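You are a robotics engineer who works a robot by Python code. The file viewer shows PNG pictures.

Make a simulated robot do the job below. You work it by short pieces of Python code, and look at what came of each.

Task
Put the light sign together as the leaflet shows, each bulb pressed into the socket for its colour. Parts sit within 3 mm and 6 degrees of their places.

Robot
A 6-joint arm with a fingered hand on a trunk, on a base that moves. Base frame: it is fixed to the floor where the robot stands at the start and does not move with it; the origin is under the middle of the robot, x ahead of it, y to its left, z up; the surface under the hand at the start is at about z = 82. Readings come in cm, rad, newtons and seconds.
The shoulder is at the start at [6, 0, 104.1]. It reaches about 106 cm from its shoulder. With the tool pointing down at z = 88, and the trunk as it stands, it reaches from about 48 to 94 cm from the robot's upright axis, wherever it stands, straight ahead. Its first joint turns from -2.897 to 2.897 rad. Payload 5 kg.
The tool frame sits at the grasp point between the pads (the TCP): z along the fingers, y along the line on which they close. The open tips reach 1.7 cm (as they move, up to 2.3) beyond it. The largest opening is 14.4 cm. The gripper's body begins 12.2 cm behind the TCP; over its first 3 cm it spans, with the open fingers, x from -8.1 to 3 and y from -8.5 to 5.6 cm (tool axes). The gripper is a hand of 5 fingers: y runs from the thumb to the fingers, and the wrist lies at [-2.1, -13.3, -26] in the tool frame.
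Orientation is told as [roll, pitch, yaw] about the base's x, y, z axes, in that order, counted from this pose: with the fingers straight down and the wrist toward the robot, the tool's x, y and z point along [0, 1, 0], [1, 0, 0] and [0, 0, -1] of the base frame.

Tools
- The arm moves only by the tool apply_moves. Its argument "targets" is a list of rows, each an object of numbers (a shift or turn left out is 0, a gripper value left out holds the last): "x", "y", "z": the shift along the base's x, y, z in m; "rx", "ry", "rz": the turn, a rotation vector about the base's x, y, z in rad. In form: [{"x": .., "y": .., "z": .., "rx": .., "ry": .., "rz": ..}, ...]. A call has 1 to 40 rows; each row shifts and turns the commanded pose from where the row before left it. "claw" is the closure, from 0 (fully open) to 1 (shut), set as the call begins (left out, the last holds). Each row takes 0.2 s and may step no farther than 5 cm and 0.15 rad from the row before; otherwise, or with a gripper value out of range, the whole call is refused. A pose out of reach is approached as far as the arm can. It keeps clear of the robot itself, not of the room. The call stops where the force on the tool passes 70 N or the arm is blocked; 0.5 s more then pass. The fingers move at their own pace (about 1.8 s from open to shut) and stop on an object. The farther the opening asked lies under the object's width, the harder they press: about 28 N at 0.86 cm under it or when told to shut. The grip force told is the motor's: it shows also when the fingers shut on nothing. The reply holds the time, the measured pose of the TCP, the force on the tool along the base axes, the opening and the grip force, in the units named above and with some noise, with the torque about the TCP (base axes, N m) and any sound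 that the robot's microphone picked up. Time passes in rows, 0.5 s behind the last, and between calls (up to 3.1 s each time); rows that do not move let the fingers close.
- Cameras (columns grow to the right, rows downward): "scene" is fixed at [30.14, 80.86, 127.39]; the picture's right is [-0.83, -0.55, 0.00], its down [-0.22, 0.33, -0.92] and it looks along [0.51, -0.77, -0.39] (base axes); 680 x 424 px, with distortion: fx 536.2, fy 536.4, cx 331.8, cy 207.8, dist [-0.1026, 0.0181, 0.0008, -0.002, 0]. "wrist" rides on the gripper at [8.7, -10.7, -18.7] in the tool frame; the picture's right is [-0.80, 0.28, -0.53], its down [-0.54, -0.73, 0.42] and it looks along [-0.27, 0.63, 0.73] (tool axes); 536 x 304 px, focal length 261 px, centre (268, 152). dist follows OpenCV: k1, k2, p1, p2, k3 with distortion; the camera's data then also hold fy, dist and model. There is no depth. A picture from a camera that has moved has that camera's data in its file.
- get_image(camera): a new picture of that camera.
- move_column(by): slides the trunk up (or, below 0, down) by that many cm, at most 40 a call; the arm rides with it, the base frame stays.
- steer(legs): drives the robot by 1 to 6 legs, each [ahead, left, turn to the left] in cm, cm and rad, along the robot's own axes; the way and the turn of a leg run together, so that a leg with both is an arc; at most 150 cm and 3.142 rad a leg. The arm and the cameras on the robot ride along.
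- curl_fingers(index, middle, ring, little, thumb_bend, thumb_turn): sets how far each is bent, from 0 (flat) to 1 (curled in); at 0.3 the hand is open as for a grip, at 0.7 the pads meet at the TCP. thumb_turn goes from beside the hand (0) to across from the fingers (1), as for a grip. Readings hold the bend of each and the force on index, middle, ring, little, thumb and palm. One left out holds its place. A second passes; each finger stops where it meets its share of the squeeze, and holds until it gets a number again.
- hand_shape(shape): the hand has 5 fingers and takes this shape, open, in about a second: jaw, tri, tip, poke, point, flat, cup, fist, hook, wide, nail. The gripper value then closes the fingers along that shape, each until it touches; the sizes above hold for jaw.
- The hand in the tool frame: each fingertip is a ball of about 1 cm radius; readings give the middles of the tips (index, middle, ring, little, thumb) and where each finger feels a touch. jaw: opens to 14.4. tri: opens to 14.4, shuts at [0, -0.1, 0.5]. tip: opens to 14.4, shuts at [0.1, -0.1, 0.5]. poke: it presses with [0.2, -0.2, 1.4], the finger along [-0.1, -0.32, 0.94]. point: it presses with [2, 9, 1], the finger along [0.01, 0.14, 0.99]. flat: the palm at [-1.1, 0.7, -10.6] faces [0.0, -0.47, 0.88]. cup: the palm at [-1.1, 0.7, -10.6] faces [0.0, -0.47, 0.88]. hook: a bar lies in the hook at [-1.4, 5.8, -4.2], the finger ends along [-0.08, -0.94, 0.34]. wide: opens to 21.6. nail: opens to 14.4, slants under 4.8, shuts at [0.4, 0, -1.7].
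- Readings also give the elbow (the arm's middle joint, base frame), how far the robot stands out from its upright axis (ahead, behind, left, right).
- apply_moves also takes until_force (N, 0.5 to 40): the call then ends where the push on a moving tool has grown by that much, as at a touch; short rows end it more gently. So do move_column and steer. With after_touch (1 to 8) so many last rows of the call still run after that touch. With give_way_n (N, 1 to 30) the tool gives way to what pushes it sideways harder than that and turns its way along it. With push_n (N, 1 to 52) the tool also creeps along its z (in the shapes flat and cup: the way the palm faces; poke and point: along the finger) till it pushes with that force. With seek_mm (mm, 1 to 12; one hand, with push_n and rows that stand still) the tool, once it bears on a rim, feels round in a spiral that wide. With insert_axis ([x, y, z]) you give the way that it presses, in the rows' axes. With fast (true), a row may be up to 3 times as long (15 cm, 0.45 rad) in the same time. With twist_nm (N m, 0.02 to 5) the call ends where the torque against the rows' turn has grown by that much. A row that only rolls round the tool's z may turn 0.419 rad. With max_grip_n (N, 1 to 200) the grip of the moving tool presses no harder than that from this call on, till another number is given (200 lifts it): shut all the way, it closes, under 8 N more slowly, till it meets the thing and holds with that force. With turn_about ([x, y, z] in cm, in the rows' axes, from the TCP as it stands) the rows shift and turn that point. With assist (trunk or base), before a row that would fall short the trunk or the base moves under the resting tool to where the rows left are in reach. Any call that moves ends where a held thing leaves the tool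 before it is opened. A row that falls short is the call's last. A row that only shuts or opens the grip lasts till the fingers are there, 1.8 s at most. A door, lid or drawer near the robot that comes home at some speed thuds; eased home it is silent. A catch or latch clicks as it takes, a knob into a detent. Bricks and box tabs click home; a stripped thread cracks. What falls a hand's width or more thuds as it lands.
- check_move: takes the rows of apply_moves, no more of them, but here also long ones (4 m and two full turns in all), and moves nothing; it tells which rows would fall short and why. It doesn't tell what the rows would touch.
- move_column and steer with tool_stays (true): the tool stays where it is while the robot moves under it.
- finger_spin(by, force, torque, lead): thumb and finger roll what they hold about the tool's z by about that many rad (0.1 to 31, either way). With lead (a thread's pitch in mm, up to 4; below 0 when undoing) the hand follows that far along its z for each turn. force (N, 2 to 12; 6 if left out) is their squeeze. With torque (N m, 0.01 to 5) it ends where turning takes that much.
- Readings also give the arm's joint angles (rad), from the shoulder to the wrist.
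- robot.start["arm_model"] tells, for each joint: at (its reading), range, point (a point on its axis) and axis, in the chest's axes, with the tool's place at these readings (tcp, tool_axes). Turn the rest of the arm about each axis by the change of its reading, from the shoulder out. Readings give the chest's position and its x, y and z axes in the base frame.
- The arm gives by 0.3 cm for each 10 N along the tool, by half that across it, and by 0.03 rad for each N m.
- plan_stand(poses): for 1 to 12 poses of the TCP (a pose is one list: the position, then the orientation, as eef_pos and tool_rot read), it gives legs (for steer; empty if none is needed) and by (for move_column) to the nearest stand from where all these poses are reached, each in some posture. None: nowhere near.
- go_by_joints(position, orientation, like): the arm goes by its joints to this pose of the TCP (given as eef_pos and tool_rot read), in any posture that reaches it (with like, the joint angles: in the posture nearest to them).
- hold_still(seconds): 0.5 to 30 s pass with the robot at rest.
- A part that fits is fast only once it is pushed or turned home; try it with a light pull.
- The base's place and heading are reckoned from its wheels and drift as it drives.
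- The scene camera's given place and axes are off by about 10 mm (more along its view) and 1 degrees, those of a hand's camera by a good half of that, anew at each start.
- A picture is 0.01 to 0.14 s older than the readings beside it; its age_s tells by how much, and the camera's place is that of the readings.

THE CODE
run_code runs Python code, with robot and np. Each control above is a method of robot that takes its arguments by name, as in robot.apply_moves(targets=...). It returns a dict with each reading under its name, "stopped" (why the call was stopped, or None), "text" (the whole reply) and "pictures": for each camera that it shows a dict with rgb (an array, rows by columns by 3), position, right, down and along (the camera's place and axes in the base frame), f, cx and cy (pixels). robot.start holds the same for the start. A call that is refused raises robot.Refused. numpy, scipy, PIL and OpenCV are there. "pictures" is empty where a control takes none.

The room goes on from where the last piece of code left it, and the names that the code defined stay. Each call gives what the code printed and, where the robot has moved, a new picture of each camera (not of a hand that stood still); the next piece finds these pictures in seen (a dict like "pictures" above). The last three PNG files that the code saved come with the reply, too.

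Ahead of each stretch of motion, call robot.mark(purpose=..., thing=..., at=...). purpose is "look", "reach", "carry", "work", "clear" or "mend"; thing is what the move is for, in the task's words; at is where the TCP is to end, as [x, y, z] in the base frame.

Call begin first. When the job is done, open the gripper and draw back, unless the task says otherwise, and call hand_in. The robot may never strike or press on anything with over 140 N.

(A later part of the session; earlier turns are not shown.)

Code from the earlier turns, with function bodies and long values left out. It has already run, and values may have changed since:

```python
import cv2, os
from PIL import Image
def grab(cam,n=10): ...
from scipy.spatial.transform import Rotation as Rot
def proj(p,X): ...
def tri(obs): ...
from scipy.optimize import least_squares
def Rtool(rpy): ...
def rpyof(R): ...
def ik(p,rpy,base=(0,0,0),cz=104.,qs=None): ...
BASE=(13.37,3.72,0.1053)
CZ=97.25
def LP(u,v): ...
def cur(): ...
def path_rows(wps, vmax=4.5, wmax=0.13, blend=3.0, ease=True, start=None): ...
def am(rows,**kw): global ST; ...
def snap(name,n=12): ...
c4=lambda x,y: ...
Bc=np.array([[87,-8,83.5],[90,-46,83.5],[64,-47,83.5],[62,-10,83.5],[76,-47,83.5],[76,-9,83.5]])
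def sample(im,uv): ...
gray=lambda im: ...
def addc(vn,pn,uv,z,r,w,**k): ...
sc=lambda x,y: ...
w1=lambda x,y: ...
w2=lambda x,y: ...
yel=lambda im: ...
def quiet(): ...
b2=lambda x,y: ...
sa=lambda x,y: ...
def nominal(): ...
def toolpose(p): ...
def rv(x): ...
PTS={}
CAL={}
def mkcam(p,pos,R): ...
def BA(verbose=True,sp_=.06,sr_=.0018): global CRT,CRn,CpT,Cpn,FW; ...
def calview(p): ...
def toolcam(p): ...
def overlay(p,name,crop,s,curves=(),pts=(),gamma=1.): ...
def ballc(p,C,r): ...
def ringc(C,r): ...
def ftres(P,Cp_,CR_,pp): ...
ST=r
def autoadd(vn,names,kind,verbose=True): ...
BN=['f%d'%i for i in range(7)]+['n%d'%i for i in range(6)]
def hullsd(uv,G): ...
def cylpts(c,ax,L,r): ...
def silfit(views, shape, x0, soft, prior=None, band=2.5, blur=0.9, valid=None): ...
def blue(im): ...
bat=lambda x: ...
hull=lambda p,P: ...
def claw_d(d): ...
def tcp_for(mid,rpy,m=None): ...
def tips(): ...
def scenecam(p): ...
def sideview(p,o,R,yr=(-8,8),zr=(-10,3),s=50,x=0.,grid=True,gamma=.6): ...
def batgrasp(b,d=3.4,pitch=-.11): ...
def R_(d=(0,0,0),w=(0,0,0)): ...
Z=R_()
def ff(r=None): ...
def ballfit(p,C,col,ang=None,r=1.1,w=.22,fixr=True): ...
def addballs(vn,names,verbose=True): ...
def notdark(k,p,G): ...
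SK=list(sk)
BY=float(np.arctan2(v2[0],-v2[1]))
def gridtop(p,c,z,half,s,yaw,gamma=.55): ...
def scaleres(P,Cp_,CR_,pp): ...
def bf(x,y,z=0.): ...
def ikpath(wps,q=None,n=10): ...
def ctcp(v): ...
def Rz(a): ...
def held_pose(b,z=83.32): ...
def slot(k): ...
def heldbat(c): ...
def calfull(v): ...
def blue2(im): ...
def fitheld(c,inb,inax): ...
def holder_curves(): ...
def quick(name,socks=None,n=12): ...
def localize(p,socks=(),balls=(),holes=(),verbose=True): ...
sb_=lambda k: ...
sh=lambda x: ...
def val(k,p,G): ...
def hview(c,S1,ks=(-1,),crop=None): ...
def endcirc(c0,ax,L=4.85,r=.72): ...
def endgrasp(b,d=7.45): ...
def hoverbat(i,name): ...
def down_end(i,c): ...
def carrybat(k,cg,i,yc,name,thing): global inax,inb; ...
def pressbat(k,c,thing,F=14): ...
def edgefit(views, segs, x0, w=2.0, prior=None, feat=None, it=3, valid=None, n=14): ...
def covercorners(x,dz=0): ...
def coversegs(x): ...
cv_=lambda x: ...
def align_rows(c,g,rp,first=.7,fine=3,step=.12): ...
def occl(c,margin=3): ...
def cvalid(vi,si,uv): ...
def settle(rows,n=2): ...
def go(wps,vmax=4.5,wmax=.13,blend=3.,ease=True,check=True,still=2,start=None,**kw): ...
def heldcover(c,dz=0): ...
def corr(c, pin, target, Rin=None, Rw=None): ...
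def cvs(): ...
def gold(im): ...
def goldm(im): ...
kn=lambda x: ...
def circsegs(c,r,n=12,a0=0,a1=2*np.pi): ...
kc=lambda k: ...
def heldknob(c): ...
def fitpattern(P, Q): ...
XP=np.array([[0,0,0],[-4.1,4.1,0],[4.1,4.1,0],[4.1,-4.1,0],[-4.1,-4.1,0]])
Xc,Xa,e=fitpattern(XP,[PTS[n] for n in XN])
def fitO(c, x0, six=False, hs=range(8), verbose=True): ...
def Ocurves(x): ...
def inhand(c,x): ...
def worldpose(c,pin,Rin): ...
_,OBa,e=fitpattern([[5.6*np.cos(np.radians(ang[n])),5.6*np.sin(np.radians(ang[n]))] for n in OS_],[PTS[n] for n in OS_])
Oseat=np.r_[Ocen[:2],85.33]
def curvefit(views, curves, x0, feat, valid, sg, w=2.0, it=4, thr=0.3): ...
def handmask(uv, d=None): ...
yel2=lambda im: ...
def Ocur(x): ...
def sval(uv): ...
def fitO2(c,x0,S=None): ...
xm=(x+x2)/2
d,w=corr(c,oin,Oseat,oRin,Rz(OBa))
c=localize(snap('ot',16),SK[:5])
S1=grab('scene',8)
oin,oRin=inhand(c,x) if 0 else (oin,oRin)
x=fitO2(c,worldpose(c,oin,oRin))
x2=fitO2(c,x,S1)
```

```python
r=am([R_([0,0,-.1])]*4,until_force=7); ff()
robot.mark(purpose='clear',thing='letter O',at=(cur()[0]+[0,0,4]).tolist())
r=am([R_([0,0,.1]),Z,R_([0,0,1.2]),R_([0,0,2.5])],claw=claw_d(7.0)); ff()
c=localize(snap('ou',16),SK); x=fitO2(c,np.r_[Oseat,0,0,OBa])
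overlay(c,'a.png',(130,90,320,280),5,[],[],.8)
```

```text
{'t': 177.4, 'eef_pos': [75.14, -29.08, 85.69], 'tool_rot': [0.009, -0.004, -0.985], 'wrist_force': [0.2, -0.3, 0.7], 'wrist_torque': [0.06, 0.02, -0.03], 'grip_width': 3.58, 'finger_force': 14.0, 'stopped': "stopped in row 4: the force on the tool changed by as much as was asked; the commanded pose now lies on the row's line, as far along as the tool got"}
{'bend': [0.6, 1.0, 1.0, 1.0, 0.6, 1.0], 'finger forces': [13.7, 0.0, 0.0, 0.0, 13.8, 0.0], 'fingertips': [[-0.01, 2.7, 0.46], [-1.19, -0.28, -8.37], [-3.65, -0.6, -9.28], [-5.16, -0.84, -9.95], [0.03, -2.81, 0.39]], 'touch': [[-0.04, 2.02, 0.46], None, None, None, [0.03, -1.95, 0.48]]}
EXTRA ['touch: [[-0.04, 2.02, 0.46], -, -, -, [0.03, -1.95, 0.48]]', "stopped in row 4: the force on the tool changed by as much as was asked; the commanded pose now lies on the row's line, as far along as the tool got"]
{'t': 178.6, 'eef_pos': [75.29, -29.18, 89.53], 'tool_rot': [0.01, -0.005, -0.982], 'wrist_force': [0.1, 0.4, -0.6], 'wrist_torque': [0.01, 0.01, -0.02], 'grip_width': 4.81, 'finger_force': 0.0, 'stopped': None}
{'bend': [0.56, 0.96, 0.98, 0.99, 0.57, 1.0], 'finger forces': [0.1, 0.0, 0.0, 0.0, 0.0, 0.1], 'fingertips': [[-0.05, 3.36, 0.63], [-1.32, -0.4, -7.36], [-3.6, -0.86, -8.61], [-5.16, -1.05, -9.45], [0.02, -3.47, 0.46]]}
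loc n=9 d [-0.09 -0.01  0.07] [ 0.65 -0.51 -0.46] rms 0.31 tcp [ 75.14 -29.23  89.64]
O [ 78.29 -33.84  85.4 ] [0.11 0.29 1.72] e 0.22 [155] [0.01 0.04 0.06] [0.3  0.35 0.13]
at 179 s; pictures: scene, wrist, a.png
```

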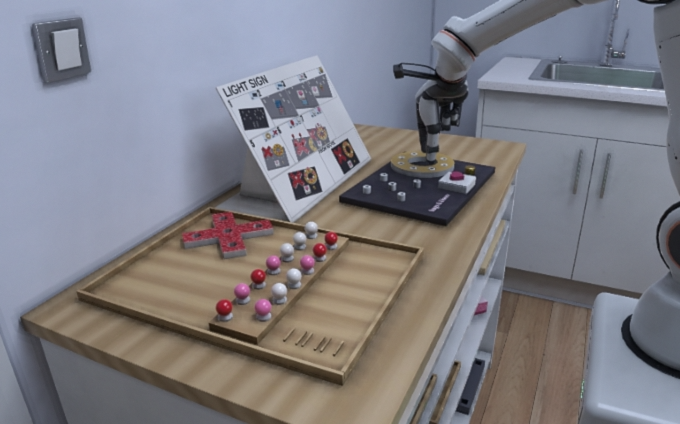

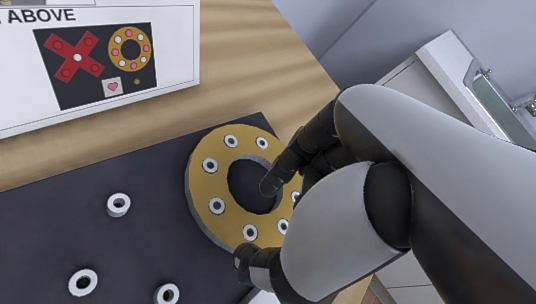

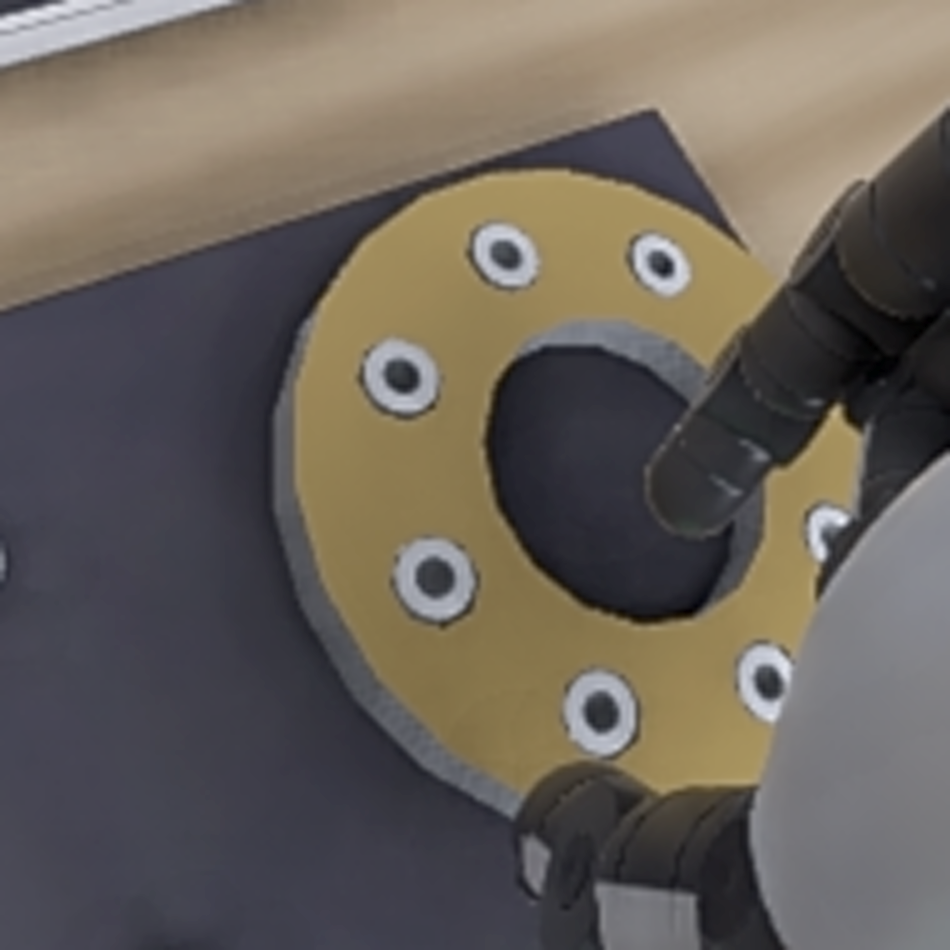

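```python
lTL,e=tri([(CAL['S0'],sa(68,252)),(CAL['W0'],(357,49))]); print(lTL,e)
lBL,e=tri([(CAL['S0'],sa(520,1060)),(CAL['B2'],b2(362,108)),(CAL['T1'],c4(1112,563))]); print(lBL,e)
for rp in ([0,-.03,Xa],[-.13,-.03,Xa],[0,-.03,Xa-np.pi/2]):
    R=Rtool(rp); g=np.r_[Xc,84.45]
    box=np.array([[x,y,z] for x in (-8.2,) for y in np.linspace(-8.5,5.8,8) for z in (-6,-9,-12,-15,-18)]+[[x,7.8,-4] for x in (-1,1)]+[[x,5.8,z] for x in (-7,-3,2) for z in (-6,-12)])@R.T+g
    u=(lTL-lBL)/np.linalg.norm(lTL-lBL); v=box-lBL; dist=np.linalg.norm(v-np.outer(v@u,u),axis=1)
    print(rp,'edge clearance %.1f'%dist.min(),box[dist.argmin()],*ik(g,rp,BASE,CZ,[-.2,.7,0,1.3,-.5,.8,.5]))
def Xoutline():
    a,b=2.15,8.15; P=[]
    for k in range(4):
        R=Rz(np.pi/4+k*np.pi/2); P+=[R@[a,-a,0],R@[b,-a,0],R@[b,a,0]]
    return np.array(P+P[:1])
def dens(P,n=8): return np.vstack([np.linspace(P[i],P[i+1],n,endpoint=False) for i in range(len(P)-1)]+[P[-1:]])
def Xcur(x):
    R=rv(x[3:6]);return [x[:3]+dens(Xoutline())@R.T]+[x[:3]+ringc(P,.87)[::2]@R.T for P in XP]
Xx=np.r_[Xc,83.97,0,0,Xa]
overlay(CAL['T1'],'a.png',(195,35,295,135),10,Xcur(Xx))
```

```text
[103.56   7.37 108.43] [array([0.4, 0.7]), array([ 0.4, -0.6])]
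[88.68  5.54 82.87] [array([-0.1,  0.2]), array([-0.4, -0.2]), array([0.4, 0.2])]
[0, -0.03, np.float64(0.10665910550201255)] edge clearance 1.8 [ 99.5    8.7  102.55] [-0.03  0.63  0.    1.37 -0.18  0.54 -0.07] 0.0
[-0.13, -0.03, np.float64(0.10665910550201255)] edge clearance 2.8 [93.65  8.92 91.39] [-0.09  0.63  0.    1.36 -0.48  0.58  0.14] 0.0
[0, -0.03, np.float64(-1.464137221292884)] edge clearance 3.9 [95.26  8.77 88.68] [-0.24  1.3   0.    0.21 -1.44  2.18  0.95] 0.93
at 179 s; pictures: a.png
```

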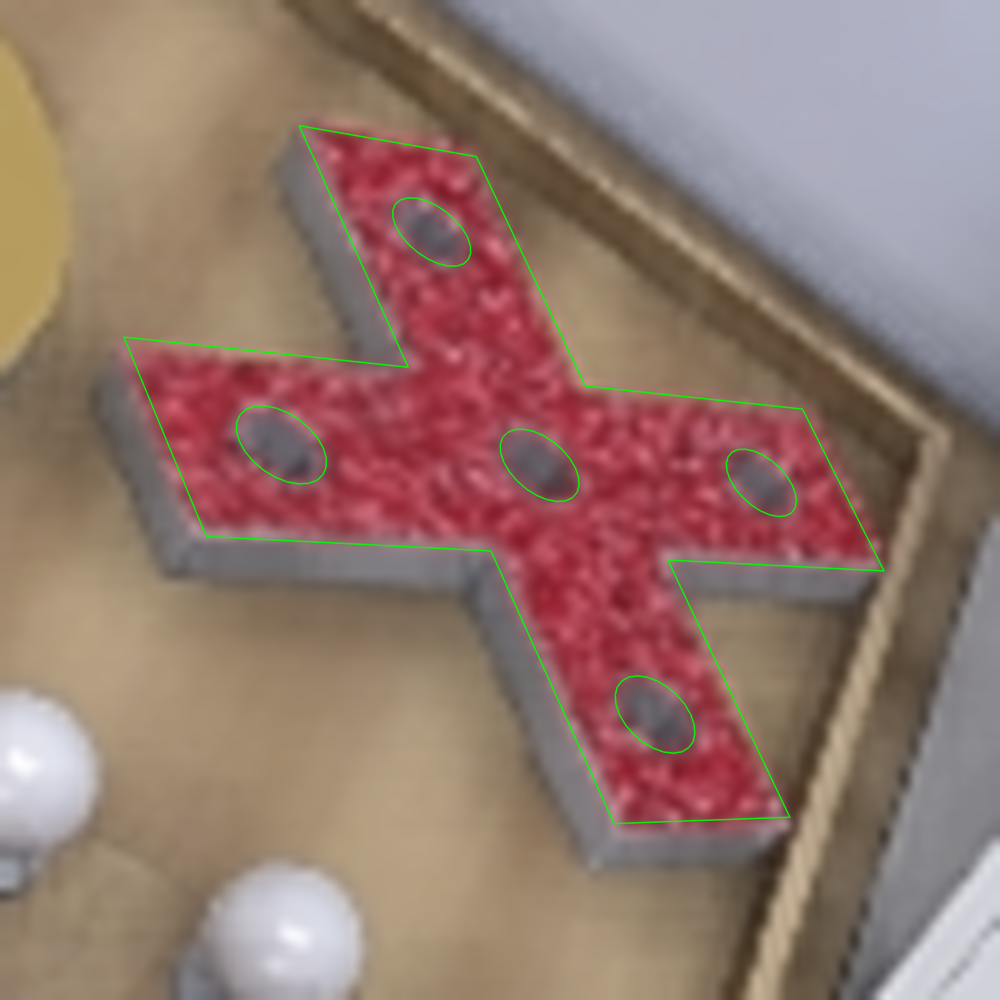

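```python
def Xoutline():
    a,b=2.15,8.22; P=[]
    for k in range(4):
        R=Rz(np.pi/4+k*np.pi/2); P+=[R@[a,-a,0],R@[b,-a,0],R@[b,a,0]]
    return np.array(P+P[:1])
redf=lambda im:(im[...,0]-im[...,1])/(im.sum(2)+20)*300
def fitX(c,x0,S=None,sg=(1,1,.3,.05,.05,.1),sv=None):
    vs=[c]+([scenecam(S)] if S else [])
    x,e,n,cov=curvefit(vs,Xcur,x0,lambda im:np.minimum(redf(im),45),lambda vi,uv:handmask(uv) if vi==0 else sv(uv),np.array(sg))
    print('X',x[:3],x[3:]*57.3,'e %.2f'%e,n,cov[:3],cov[3:]*57.3);return x
XR=Rz(Xa)@Rtool([-.13,-.02,0]); g=np.r_[Xc,83.93]-XR@np.array([0,-.05,.48]); print(g)
robot.mark(purpose='reach',thing='letter X',at=g.tolist())
r=go([([76,-20,91.5],Rz(-.95)@Rtool([0,0,0])),([80,16,91.5],Rz(-.1)@XR),(g+[-2,1,5],XR),(g+[0,0,2.0],XR)],claw=claw_d(10.0),blend=6,wmax=.14); ff()
c=localize(snap('xh',16)); S1=grab('scene',8); Xx=fitX(c,Xx,sg=(1,1,.02,.002,.002,.1))
overlay(c,'a.png',(140,90,340,304),5,Xcur(Xx),[c['tcp']+c['Rt']@np.array(ST['fingertips'][k]) for k in (0,4)],.9); print(g-c['tcp'])
```

```text
[95.47 16.57 84.41]
{'t': 183.1, 'eef_pos': [95.12, 16.53, 86.26], 'tool_rot': [-0.129, -0.021, 0.108], 'wrist_force': [0.1, -0.6, 0.1], 'wrist_torque': [-0.01, -0.01, -0.02], 'grip_width': 7.76, 'finger_force': 0.1, 'stopped': None}
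{'bend': [0.48, 0.93, 0.95, 0.96, 0.49, 1.0], 'finger forces': [0.1, 0.0, 0.0, 0.0, 0.1, 0.1], 'fingertips': [[0.0, 4.93, 0.64], [-1.25, -0.47, -6.69], [-3.49, -0.99, -7.87], [-5.21, -1.22, -8.82], [0.05, -5.13, 0.38]]}
EXTRA ['mean force: [0.11, 0.05, -0.4]']
no features
X [95.6  16.33 83.49] [ 0.04 -0.06  5.51] e 0.48 [85] [0.03 0.02 0.05] [0.13 0.16 0.18]
[ 0.34  0.09 -1.95]
at 183 s; pictures: scene, wrist, a.png
```

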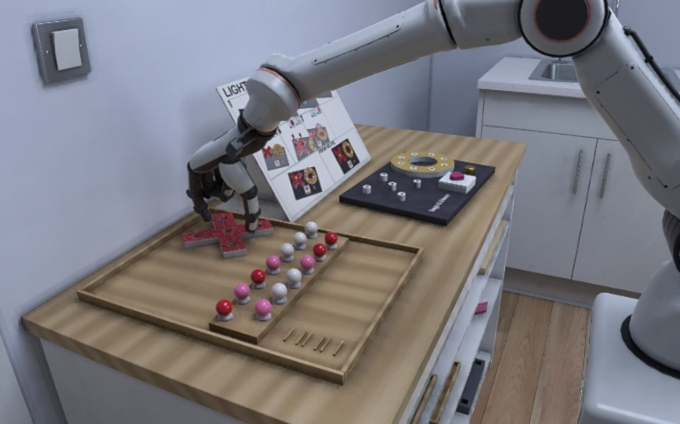

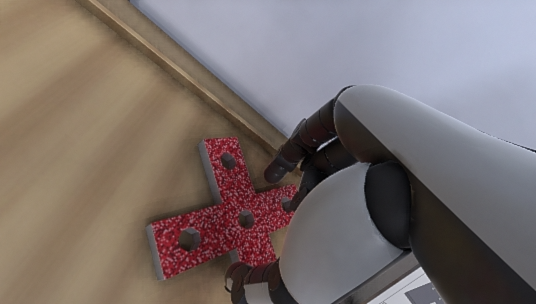

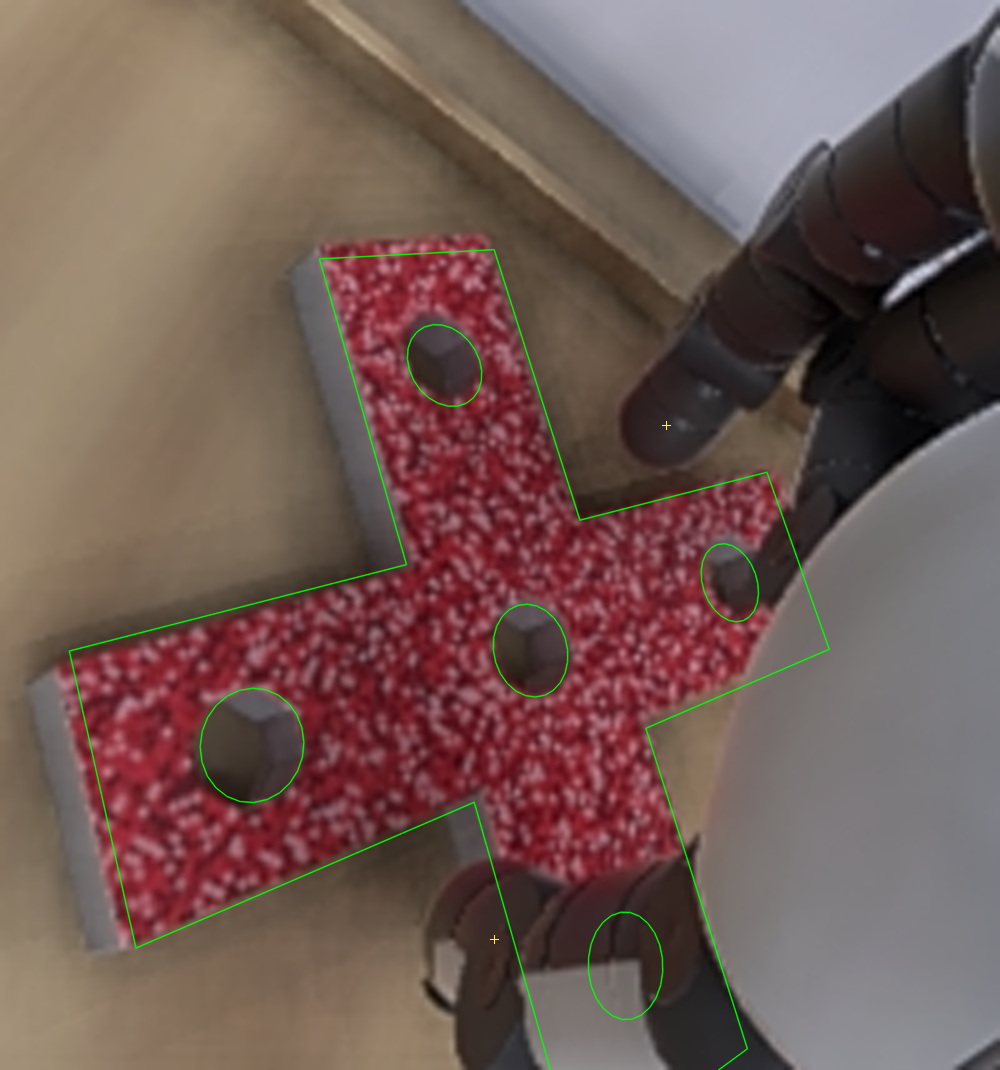

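```python
def curvefit(views,curves,x0,feat,valid,sg,w=2.0,it=4,thr=.3):
    x=np.array(x0,float);x00=x.copy()
    for k in range(it):
        data=[];C=curves(x);P=np.vstack([q[:-1] for q in C]);Pn=np.vstack([np.roll(q[:-1],-1,0) for q in C]);Pp=np.vstack([np.roll(q[:-1],1,0) for q in C])
        for vi,p in enumerate(views):
            im=feat(p['rgb'].astype(np.float32));uv=proj(p,P);t=proj(p,Pn)-proj(p,Pp);nn=np.c_[-t[:,1],t[:,0]];nn/=np.linalg.norm(nn,axis=1,keepdims=True)
            ww=w*(1.6 if k==0 else 1);s=np.linspace(-ww,ww,41);pr=sample(im,uv[:,None,:]+s[None,:,None]*nn[:,None,:]);g=np.abs(np.gradient(pr,axis=1))/(s[1]-s[0])
            g=cv2.GaussianBlur(g.astype(np.float32),(9,1),2.);j=g.argmax(1);gm=g.max(1);ok=(j>0)&(j<40)&valid(vi,uv)
            ok&=gm>thr*np.percentile(gm[ok],80)
            data.append((p,ok,(uv+s[j][:,None]*nn)[ok],nn[ok]))
        def raw(y):
            P=np.vstack([q[:-1] for q in curves(y)])
            return np.concatenate([((proj(p,P[ok])-e)*nn).sum(1)/.4 for p,ok,e,nn in data])
        def f(y):
            r=raw(y);return np.r_[np.sign(r)*np.sqrt(np.log1p(r*r)),(y-x00)/sg]
        s_=least_squares(f,x,x_scale=np.minimum(sg,.1));x=s_.x
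    cov=np.sqrt(np.diag(np.linalg.inv(s_.jac.T@s_.jac)))
    return x,float(np.median(np.abs(raw(x)))*.4),[int(d[1].sum()) for d in data],cov
def Xoutline(a,b):
    P=[]
    for k in range(4):
        R=Rz(np.pi/4+k*np.pi/2); P+=[R@[a,-a,0],R@[b,-a,0],R@[b,a,0]]
    return np.array(P+P[:1])
XS=[2.1,8.25,.85]
def Xcur(x):
    a,b,h=x[6:9] if len(x)>6 else XS
    R=rv(x[3:6]);return [x[:3]+dens(Xoutline(a,b),12)@R.T]+[x[:3]+ringc(P,h)[::2]@R.T for P in XP]
xfeat=lambda im:cv2.GaussianBlur(np.minimum(im[...,0]-im[...,1],75),(0,0),.5)
def hm2(uv): return handmask(uv)&~((uv[:,0]>222)&(uv[:,1]>255))&~((uv[:,0]>290)&(uv[:,1]>180))
x,e,n,cov=curvefit([c],Xcur,np.r_[Xc,83.97,0,0,Xa,XS],xfeat,lambda vi,uv:hm2(uv),np.array([1,1,.01,.001,.001,.1,.2,.2,.1])); print(x,x[5]*57.3,e,n)
XS=list(x[6:9]); Xx=x[:6]
def fitX(c,x0,S=None,sg=(1,1,.15,.03,.03,.1),sv=None):
    vs=[c]+([scenecam(S)] if S else [])
    x,e,n,cov=curvefit(vs,Xcur,x0,xfeat,lambda vi,uv:hm2(uv) if vi==0 else sv(uv),np.array(sg))
    print('X',x[:3],x[3:]*57.3,'e %.2f'%e,n,cov[:3],cov[3:]*57.3);return x
overlay(c,'a.png',(140,120,310,290),6,Xcur(Xx),[],.9); fitX(c,Xx)
```

```text
[95.4  16.56 83.97 -0.    0.    0.11  2.    8.3   0.87] 6.295602284256366 0.2529665481325041 [139]
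X [95.38 16.57 83.99] [-0.03  0.38  6.24] e 0.27 [139] [0.03 0.01 0.04] [0.25 0.28 0.11]
at 183 s; pictures: a.png
```

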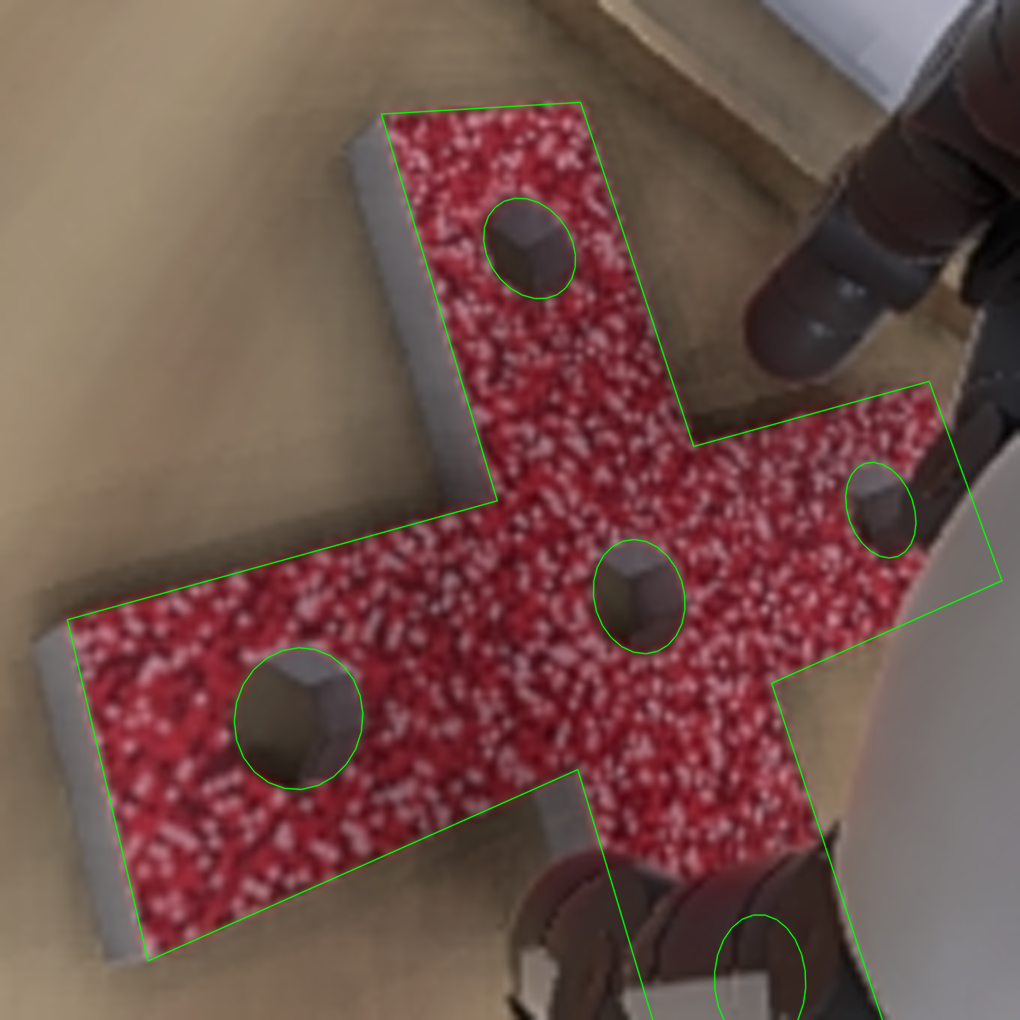

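```python
import inspect
print(cur(), g, Xx, XS, XR)
```

```text
(array([95.12, 16.53, 86.26]), array([[-0.1 ,  0.99,  0.03],
       [ 0.99,  0.11, -0.13],
       [-0.13,  0.02, -0.99]])) [95.47 16.57 84.41] [95.4  16.56 83.97 -0.    0.    0.11] [np.float64(1.9994762291179096), np.float64(8.297623782517531), np.float64(0.8744694882490063)] [[-0.1   0.99  0.03]
 [ 0.99  0.11 -0.13]
 [-0.13  0.02 -0.99]]
at 183 s; pictures: none, as the robot has not moved
```

```python
r=am(align_rows(c,g,XR,first=.5,fine=5,step=.1),until_force=2.5); ff()
p=snap('x_down'); c=localize(p,balls=BN); x=fitX(c,Xx)
print(tips())
overlay(c,'a.png',(100,30,480,304),3,curves=Xcur(x));
```

```text
{'t': 185.2, 'eef_pos': [95.56, 16.56, 84.38], 'tool_rot': [-0.126, -0.023, 0.106], 'wrist_force': [0.8, -0.6, 0.6], 'wrist_torque': [0.0, 0.04, 0.0], 'grip_width': 7.76, 'finger_force': 0.1, 'stopped': None}
{'bend': [0.48, 0.93, 0.95, 0.96, 0.49, 1.0], 'finger forces': [0.0, 0.0, 0.0, 0.1, 0.7, 0.0], 'fingertips': [[0.0, 4.93, 0.64], [-1.25, -0.47, -6.69], [-3.49, -0.99, -7.87], [-5.21, -1.22, -8.82], [0.05, -5.13, 0.38]], 'touch': [None, None, None, None, [0.5, -5.69, 1.71]]}
EXTRA ['touch: [-, -, -, -, [0.5, -5.69, 1.71]]']
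no features
X [95.44 16.54 83.91] [0.19 0.13 6.22] e 0.27 [135] [0.02 0.01 0.04] [0.24 0.25 0.1 ]
(array([100.48,  17.  ,  83.86]), array([90.47, 16.02, 83.88]))
at 185 s; pictures: scene, wrist, a.png
```

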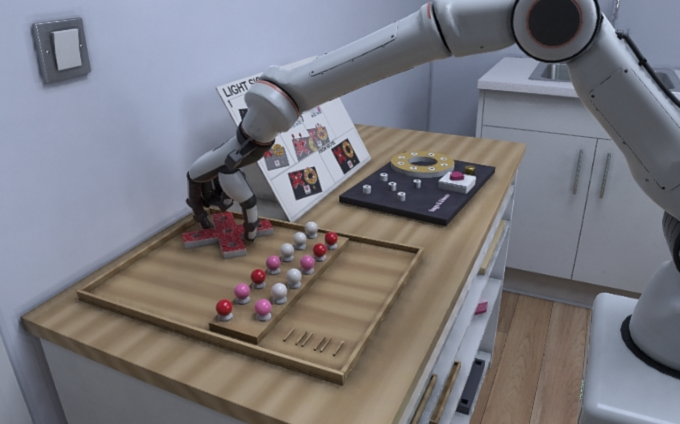

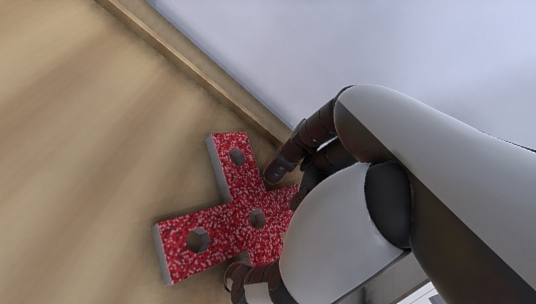

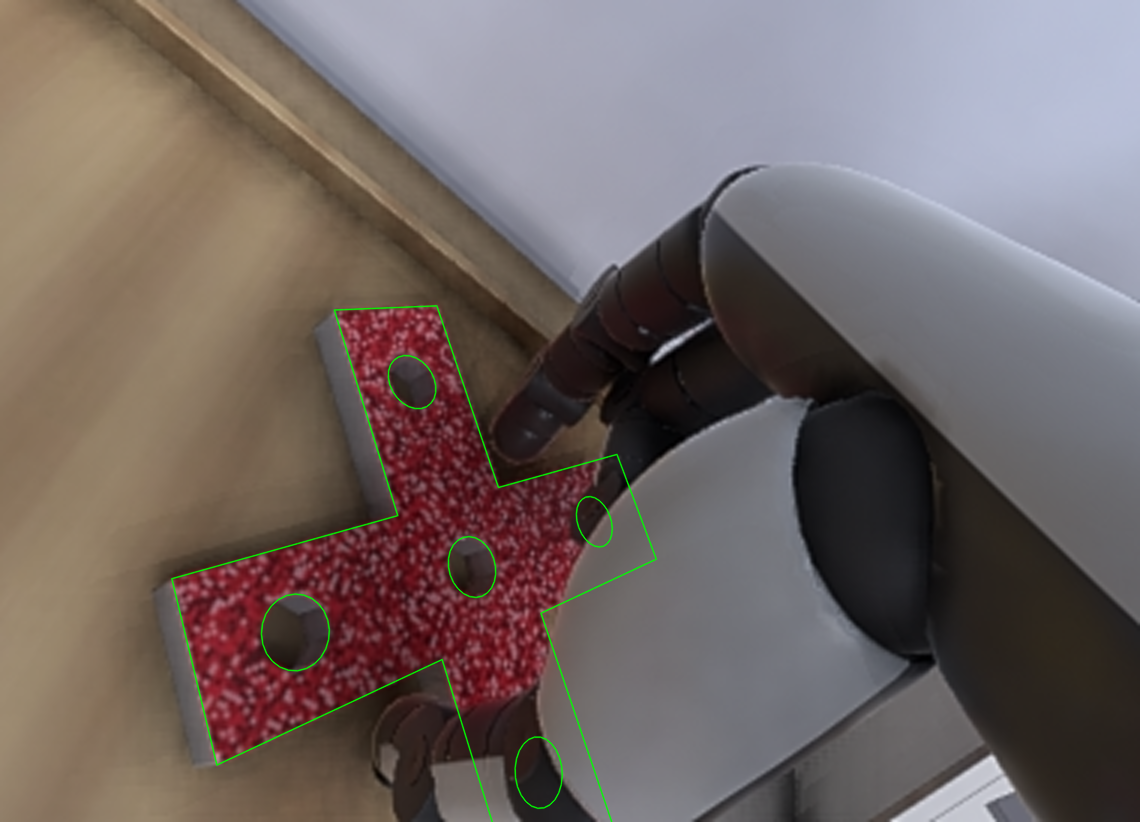

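```python
r=am([Z]*7,claw=1.0,max_grip_n=14); ff()
p=snap('x_grip'); c=localize(p,balls=BN); x=fitX(c,x)
print(tips())
pinX,RinX=inhand(c,x); print(pinX)
overlay(c,'a.png',(100,30,480,304),3,curves=Xcur(x));
```

```text
{'t': 187.6, 'eef_pos': [95.52, 16.6, 84.37], 'tool_rot': [-0.126, -0.021, 0.106], 'wrist_force': [-0.1, 0.5, 1.1], 'wrist_torque': [-0.01, 0.04, 0.01], 'grip_width': 5.77, 'finger_force': 14.6, 'stopped': None}
{'bend': [0.54, 1.0, 1.0, 1.0, 0.54, 1.0], 'finger forces': [13.0, 0.1, 0.0, 0.1, 15.0, 0.0], 'fingertips': [[-0.04, 3.81, 0.66], [-1.21, -0.21, -8.26], [-3.56, -0.71, -9.33], [-5.2, -0.78, -10.01], [-0.02, -4.2, 0.37]], 'touch': [[0.02, 3.23, 0.52], None, None, None, [-0.02, -3.67, 0.57]]}
EXTRA ['mean force: [-0.64, -0.02, 1.4]', 'touch: [[0.02, 3.23, 0.52], -, -, -, [-0.02, -3.67, 0.57]]']
no features
X [95.39 16.47 83.94] [0.02 0.22 6.31] e 0.27 [134] [0.02 0.01 0.04] [0.24 0.25 0.1 ]
(array([99.33, 16.88, 83.8 ]), array([91.36, 16.09, 83.92]))
[ 0.02 -0.14  0.48]
at 188 s; pictures: scene, wrist, a.png
```

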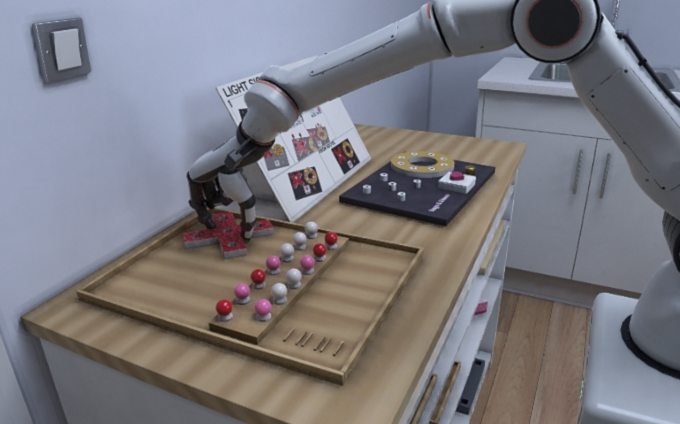

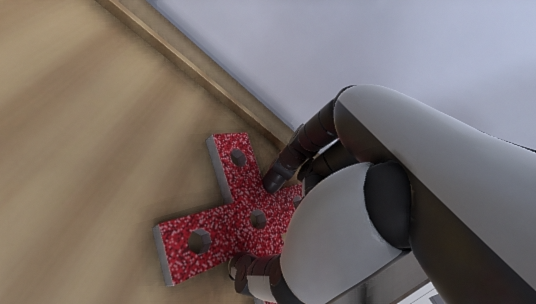

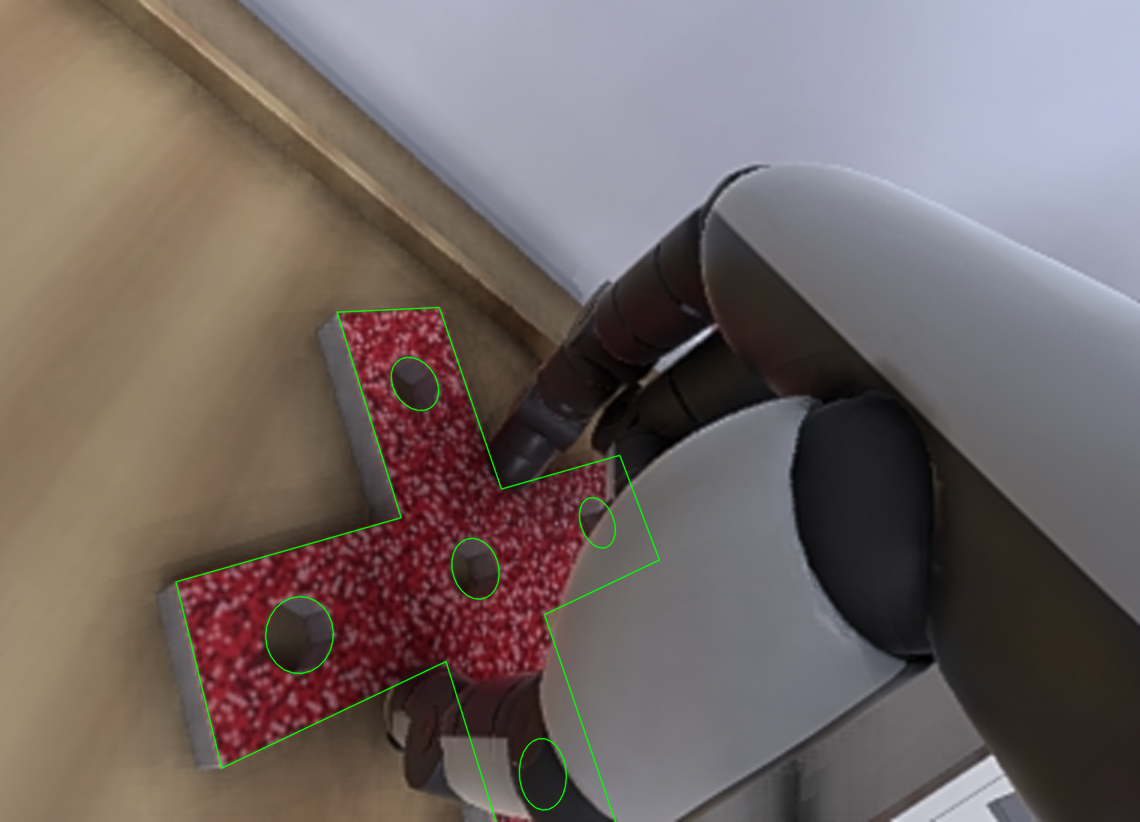

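```python
XC=PTS['XC']
robot.mark(purpose='carry',thing='letter X',at=[float(XC[0]),float(XC[1]),85.8])
r=am([R_([0,0,.4]),R_([0,0,.7]),R_([-.1,0,1.]),R_([-.3,0,1.3]),R_([-.6,0,1.4]),R_([-.8,0,1.2])]); ff()
p=snap('x_lift'); c=localize(p,balls=BN); x=fitX(c,worldpose(c,pinX,RinX))
pin2,Rin2=inhand(c,x); print(pinX,pin2,Rot.from_matrix(RinX.T@Rin2).as_rotvec()*57.3)
overlay(c,'a.png',(100,30,480,304),3,curves=Xcur(x));
```

```text
{'t': 189.3, 'eef_pos': [93.93, 16.41, 90.35], 'tool_rot': [-0.132, -0.015, 0.106], 'wrist_force': [-0.3, 0.0, -0.7], 'wrist_torque': [-0.03, -0.03, 0.01], 'grip_width': 5.78, 'finger_force': 13.9, 'stopped': None}
{'bend': [0.54, 1.0, 1.0, 1.0, 0.54, 1.0], 'finger forces': [13.7, 0.0, 0.0, 0.0, 13.6, 0.0], 'fingertips': [[-0.04, 3.81, 0.66], [-1.15, -0.45, -8.33], [-3.48, -0.62, -9.33], [-5.22, -0.79, -10.1], [-0.02, -4.2, 0.37]], 'touch': [[0.01, 3.23, 0.63], None, None, None, [-0.02, -3.57, 0.32]]}
EXTRA ['touch: [[0.01, 3.23, 0.63], -, -, -, [-0.02, -3.57, 0.32]]']
no features
X [93.8  16.41 89.82] [0.11 0.77 6.27] e 0.31 [133] [0.02 0.01 0.04] [0.26 0.25 0.1 ]
[ 0.02 -0.14  0.48] [ 0.03 -0.14  0.52] [0.41 0.27 0.02]
at 189 s; pictures: scene, wrist, a.png
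```

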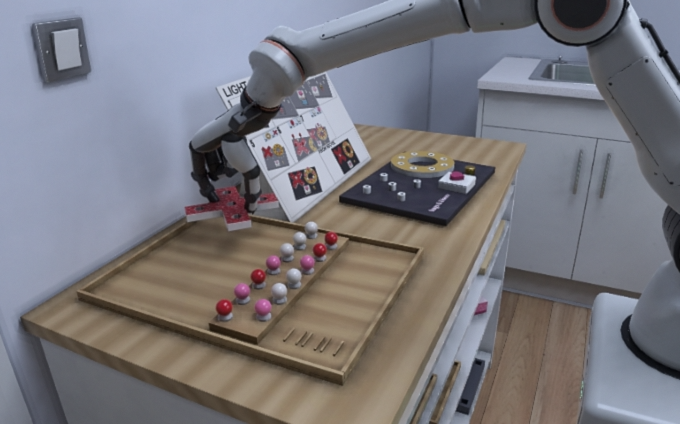

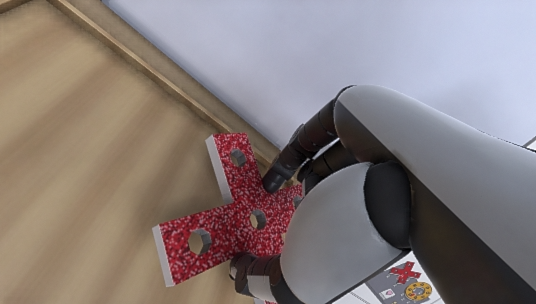

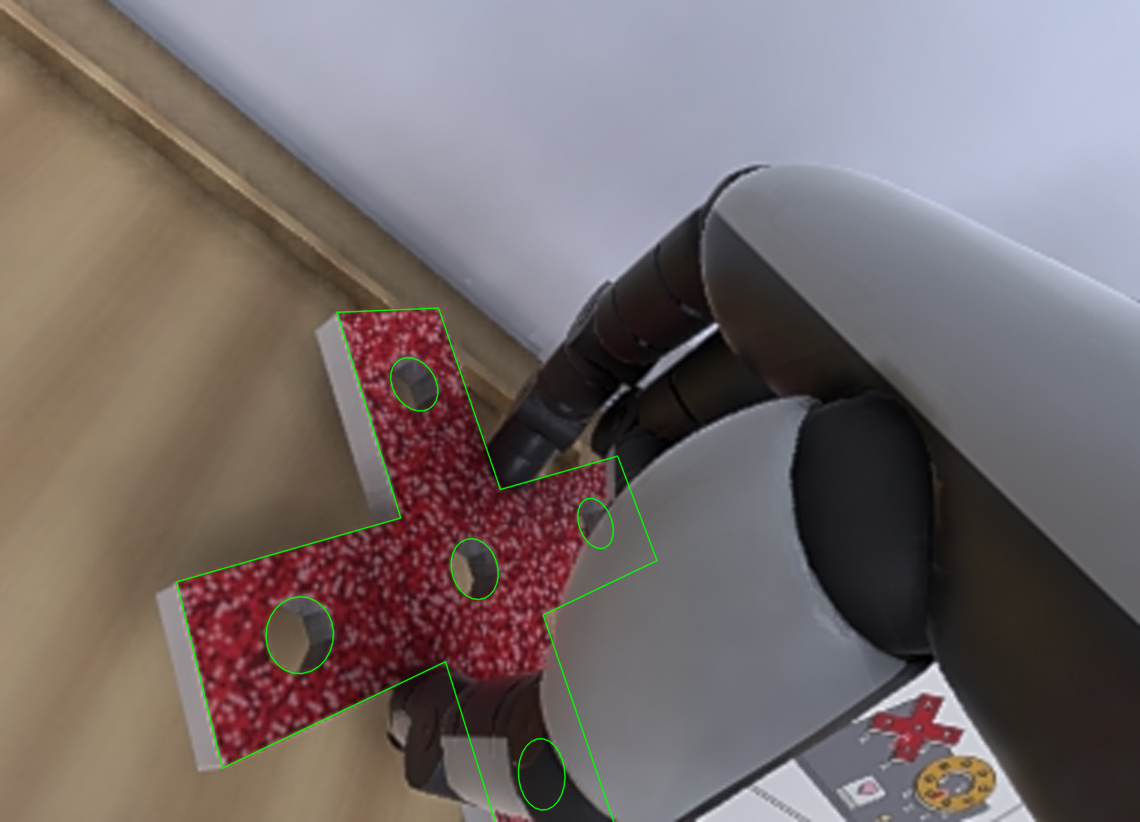

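```python
pinX,RinX=(pinX+pin2)/2,Rin2
RwX=Rz(BY); RtX=RwX@RinX.T; print(rpyof(RtX))
def fakeview(p,t,R):
    q=mkcam(p,t+R@CpT,R@CRT); q['tcp'],q['Rt']=t,R; return q
ims=[]
for top in (87.5,88.5,89.8):
    t=np.r_[XC[:2],top]-RtX@pinX
    q=fakeview(c,t,RtX)
    ims.append(overlay(q,None,(0,60,400,304),2,curves=[ringc(PTS[n],.8) for n in SK]+[ringc(PTS[n],.4) for n in SK]))
Image.fromarray(np.vstack(ims)).save('a.png')
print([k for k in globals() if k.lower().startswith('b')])
```

```text
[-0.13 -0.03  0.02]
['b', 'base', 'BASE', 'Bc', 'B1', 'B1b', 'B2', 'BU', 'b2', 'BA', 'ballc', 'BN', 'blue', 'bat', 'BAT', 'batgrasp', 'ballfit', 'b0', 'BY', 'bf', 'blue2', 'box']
at 189 s; pictures: a.png
```

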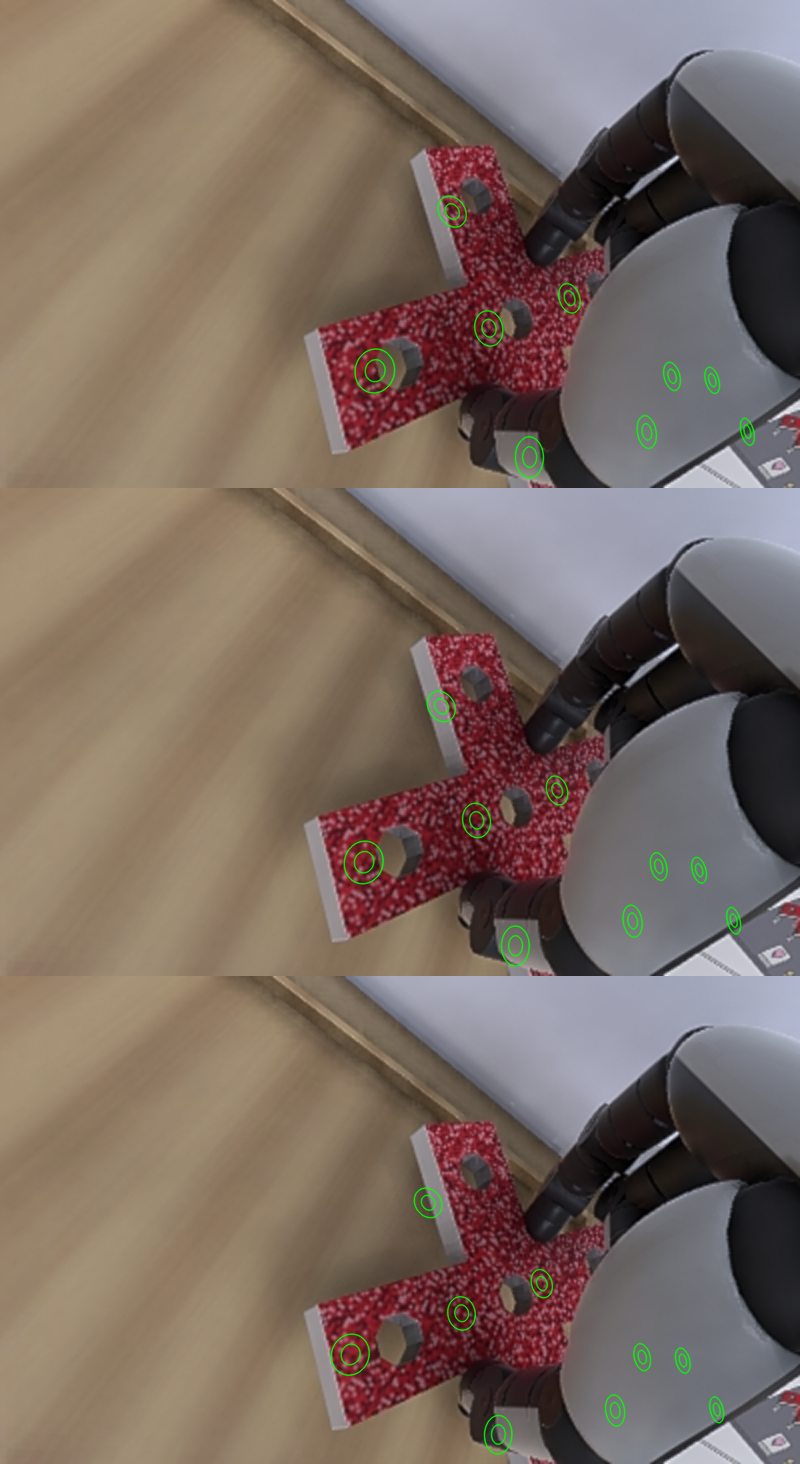

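```python
ims=[]
for off in ((-3,0,88.6),(-3.5,0.5,89.2),(-2.6,0.5,89.6)):
    t=np.r_[XC[:2]+off[:2],off[2]]-RtX@pinX
    q=fakeview(c,t,RtX)
    ims.append(overlay(q,None,(0,60,400,304),2,curves=[ringc(PTS[n],.8) for n in SK]+[ringc(PTS[n],.4) for n in SK]))
Image.fromarray(np.vstack(ims)).save('a.png')
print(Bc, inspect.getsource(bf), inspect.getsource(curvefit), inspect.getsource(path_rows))
```

```text
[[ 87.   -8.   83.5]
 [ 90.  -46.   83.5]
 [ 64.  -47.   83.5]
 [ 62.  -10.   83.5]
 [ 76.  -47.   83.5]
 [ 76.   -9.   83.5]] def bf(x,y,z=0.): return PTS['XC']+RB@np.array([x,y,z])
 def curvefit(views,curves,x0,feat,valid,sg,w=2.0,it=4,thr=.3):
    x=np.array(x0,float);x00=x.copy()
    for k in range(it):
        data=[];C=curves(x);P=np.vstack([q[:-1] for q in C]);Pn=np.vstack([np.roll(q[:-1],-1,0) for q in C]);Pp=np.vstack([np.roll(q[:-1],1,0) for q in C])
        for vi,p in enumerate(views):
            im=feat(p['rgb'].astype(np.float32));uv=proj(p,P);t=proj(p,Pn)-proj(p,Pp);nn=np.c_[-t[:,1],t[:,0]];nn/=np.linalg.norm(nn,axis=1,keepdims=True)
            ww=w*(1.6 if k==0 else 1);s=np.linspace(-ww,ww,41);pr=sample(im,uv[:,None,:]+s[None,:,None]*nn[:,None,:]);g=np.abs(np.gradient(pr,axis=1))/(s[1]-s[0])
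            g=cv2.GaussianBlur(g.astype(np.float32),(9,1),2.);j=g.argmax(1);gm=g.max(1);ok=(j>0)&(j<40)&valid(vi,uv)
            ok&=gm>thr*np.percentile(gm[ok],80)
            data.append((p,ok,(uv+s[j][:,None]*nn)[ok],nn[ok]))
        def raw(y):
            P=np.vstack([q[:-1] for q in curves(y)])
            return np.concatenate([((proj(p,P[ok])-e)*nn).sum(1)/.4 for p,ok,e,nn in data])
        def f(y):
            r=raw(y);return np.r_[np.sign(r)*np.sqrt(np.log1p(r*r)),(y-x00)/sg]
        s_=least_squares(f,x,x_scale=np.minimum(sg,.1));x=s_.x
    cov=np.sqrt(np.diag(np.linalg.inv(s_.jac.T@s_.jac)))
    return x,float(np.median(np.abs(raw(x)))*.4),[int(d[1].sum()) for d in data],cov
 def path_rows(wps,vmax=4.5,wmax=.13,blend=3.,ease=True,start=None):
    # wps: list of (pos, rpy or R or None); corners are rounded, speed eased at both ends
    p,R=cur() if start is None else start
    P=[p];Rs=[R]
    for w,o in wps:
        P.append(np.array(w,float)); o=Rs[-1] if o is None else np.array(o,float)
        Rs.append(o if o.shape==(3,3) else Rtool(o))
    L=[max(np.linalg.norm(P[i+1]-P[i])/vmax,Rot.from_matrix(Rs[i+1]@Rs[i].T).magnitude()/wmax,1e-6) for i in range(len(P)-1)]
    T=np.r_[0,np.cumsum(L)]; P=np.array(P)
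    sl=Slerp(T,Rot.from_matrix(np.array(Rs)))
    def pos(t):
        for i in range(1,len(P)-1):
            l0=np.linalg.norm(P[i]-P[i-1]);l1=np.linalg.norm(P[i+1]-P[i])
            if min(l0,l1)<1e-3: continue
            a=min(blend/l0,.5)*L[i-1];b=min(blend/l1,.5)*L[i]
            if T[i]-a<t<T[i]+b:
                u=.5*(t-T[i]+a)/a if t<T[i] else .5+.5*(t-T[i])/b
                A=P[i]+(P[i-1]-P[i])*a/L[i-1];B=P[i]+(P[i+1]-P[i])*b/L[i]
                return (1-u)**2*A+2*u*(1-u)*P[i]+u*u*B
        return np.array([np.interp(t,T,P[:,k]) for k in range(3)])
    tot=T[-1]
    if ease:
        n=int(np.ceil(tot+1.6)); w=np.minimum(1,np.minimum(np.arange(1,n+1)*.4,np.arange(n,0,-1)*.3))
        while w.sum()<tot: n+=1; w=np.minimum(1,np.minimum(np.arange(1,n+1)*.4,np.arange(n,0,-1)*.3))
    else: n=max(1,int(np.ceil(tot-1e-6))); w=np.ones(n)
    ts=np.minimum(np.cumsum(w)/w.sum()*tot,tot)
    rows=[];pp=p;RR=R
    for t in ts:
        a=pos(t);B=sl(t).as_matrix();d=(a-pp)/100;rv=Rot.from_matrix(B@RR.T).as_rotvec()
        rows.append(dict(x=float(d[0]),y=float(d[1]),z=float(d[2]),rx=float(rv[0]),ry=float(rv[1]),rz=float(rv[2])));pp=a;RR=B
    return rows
at 189 s; pictures: a.png
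```

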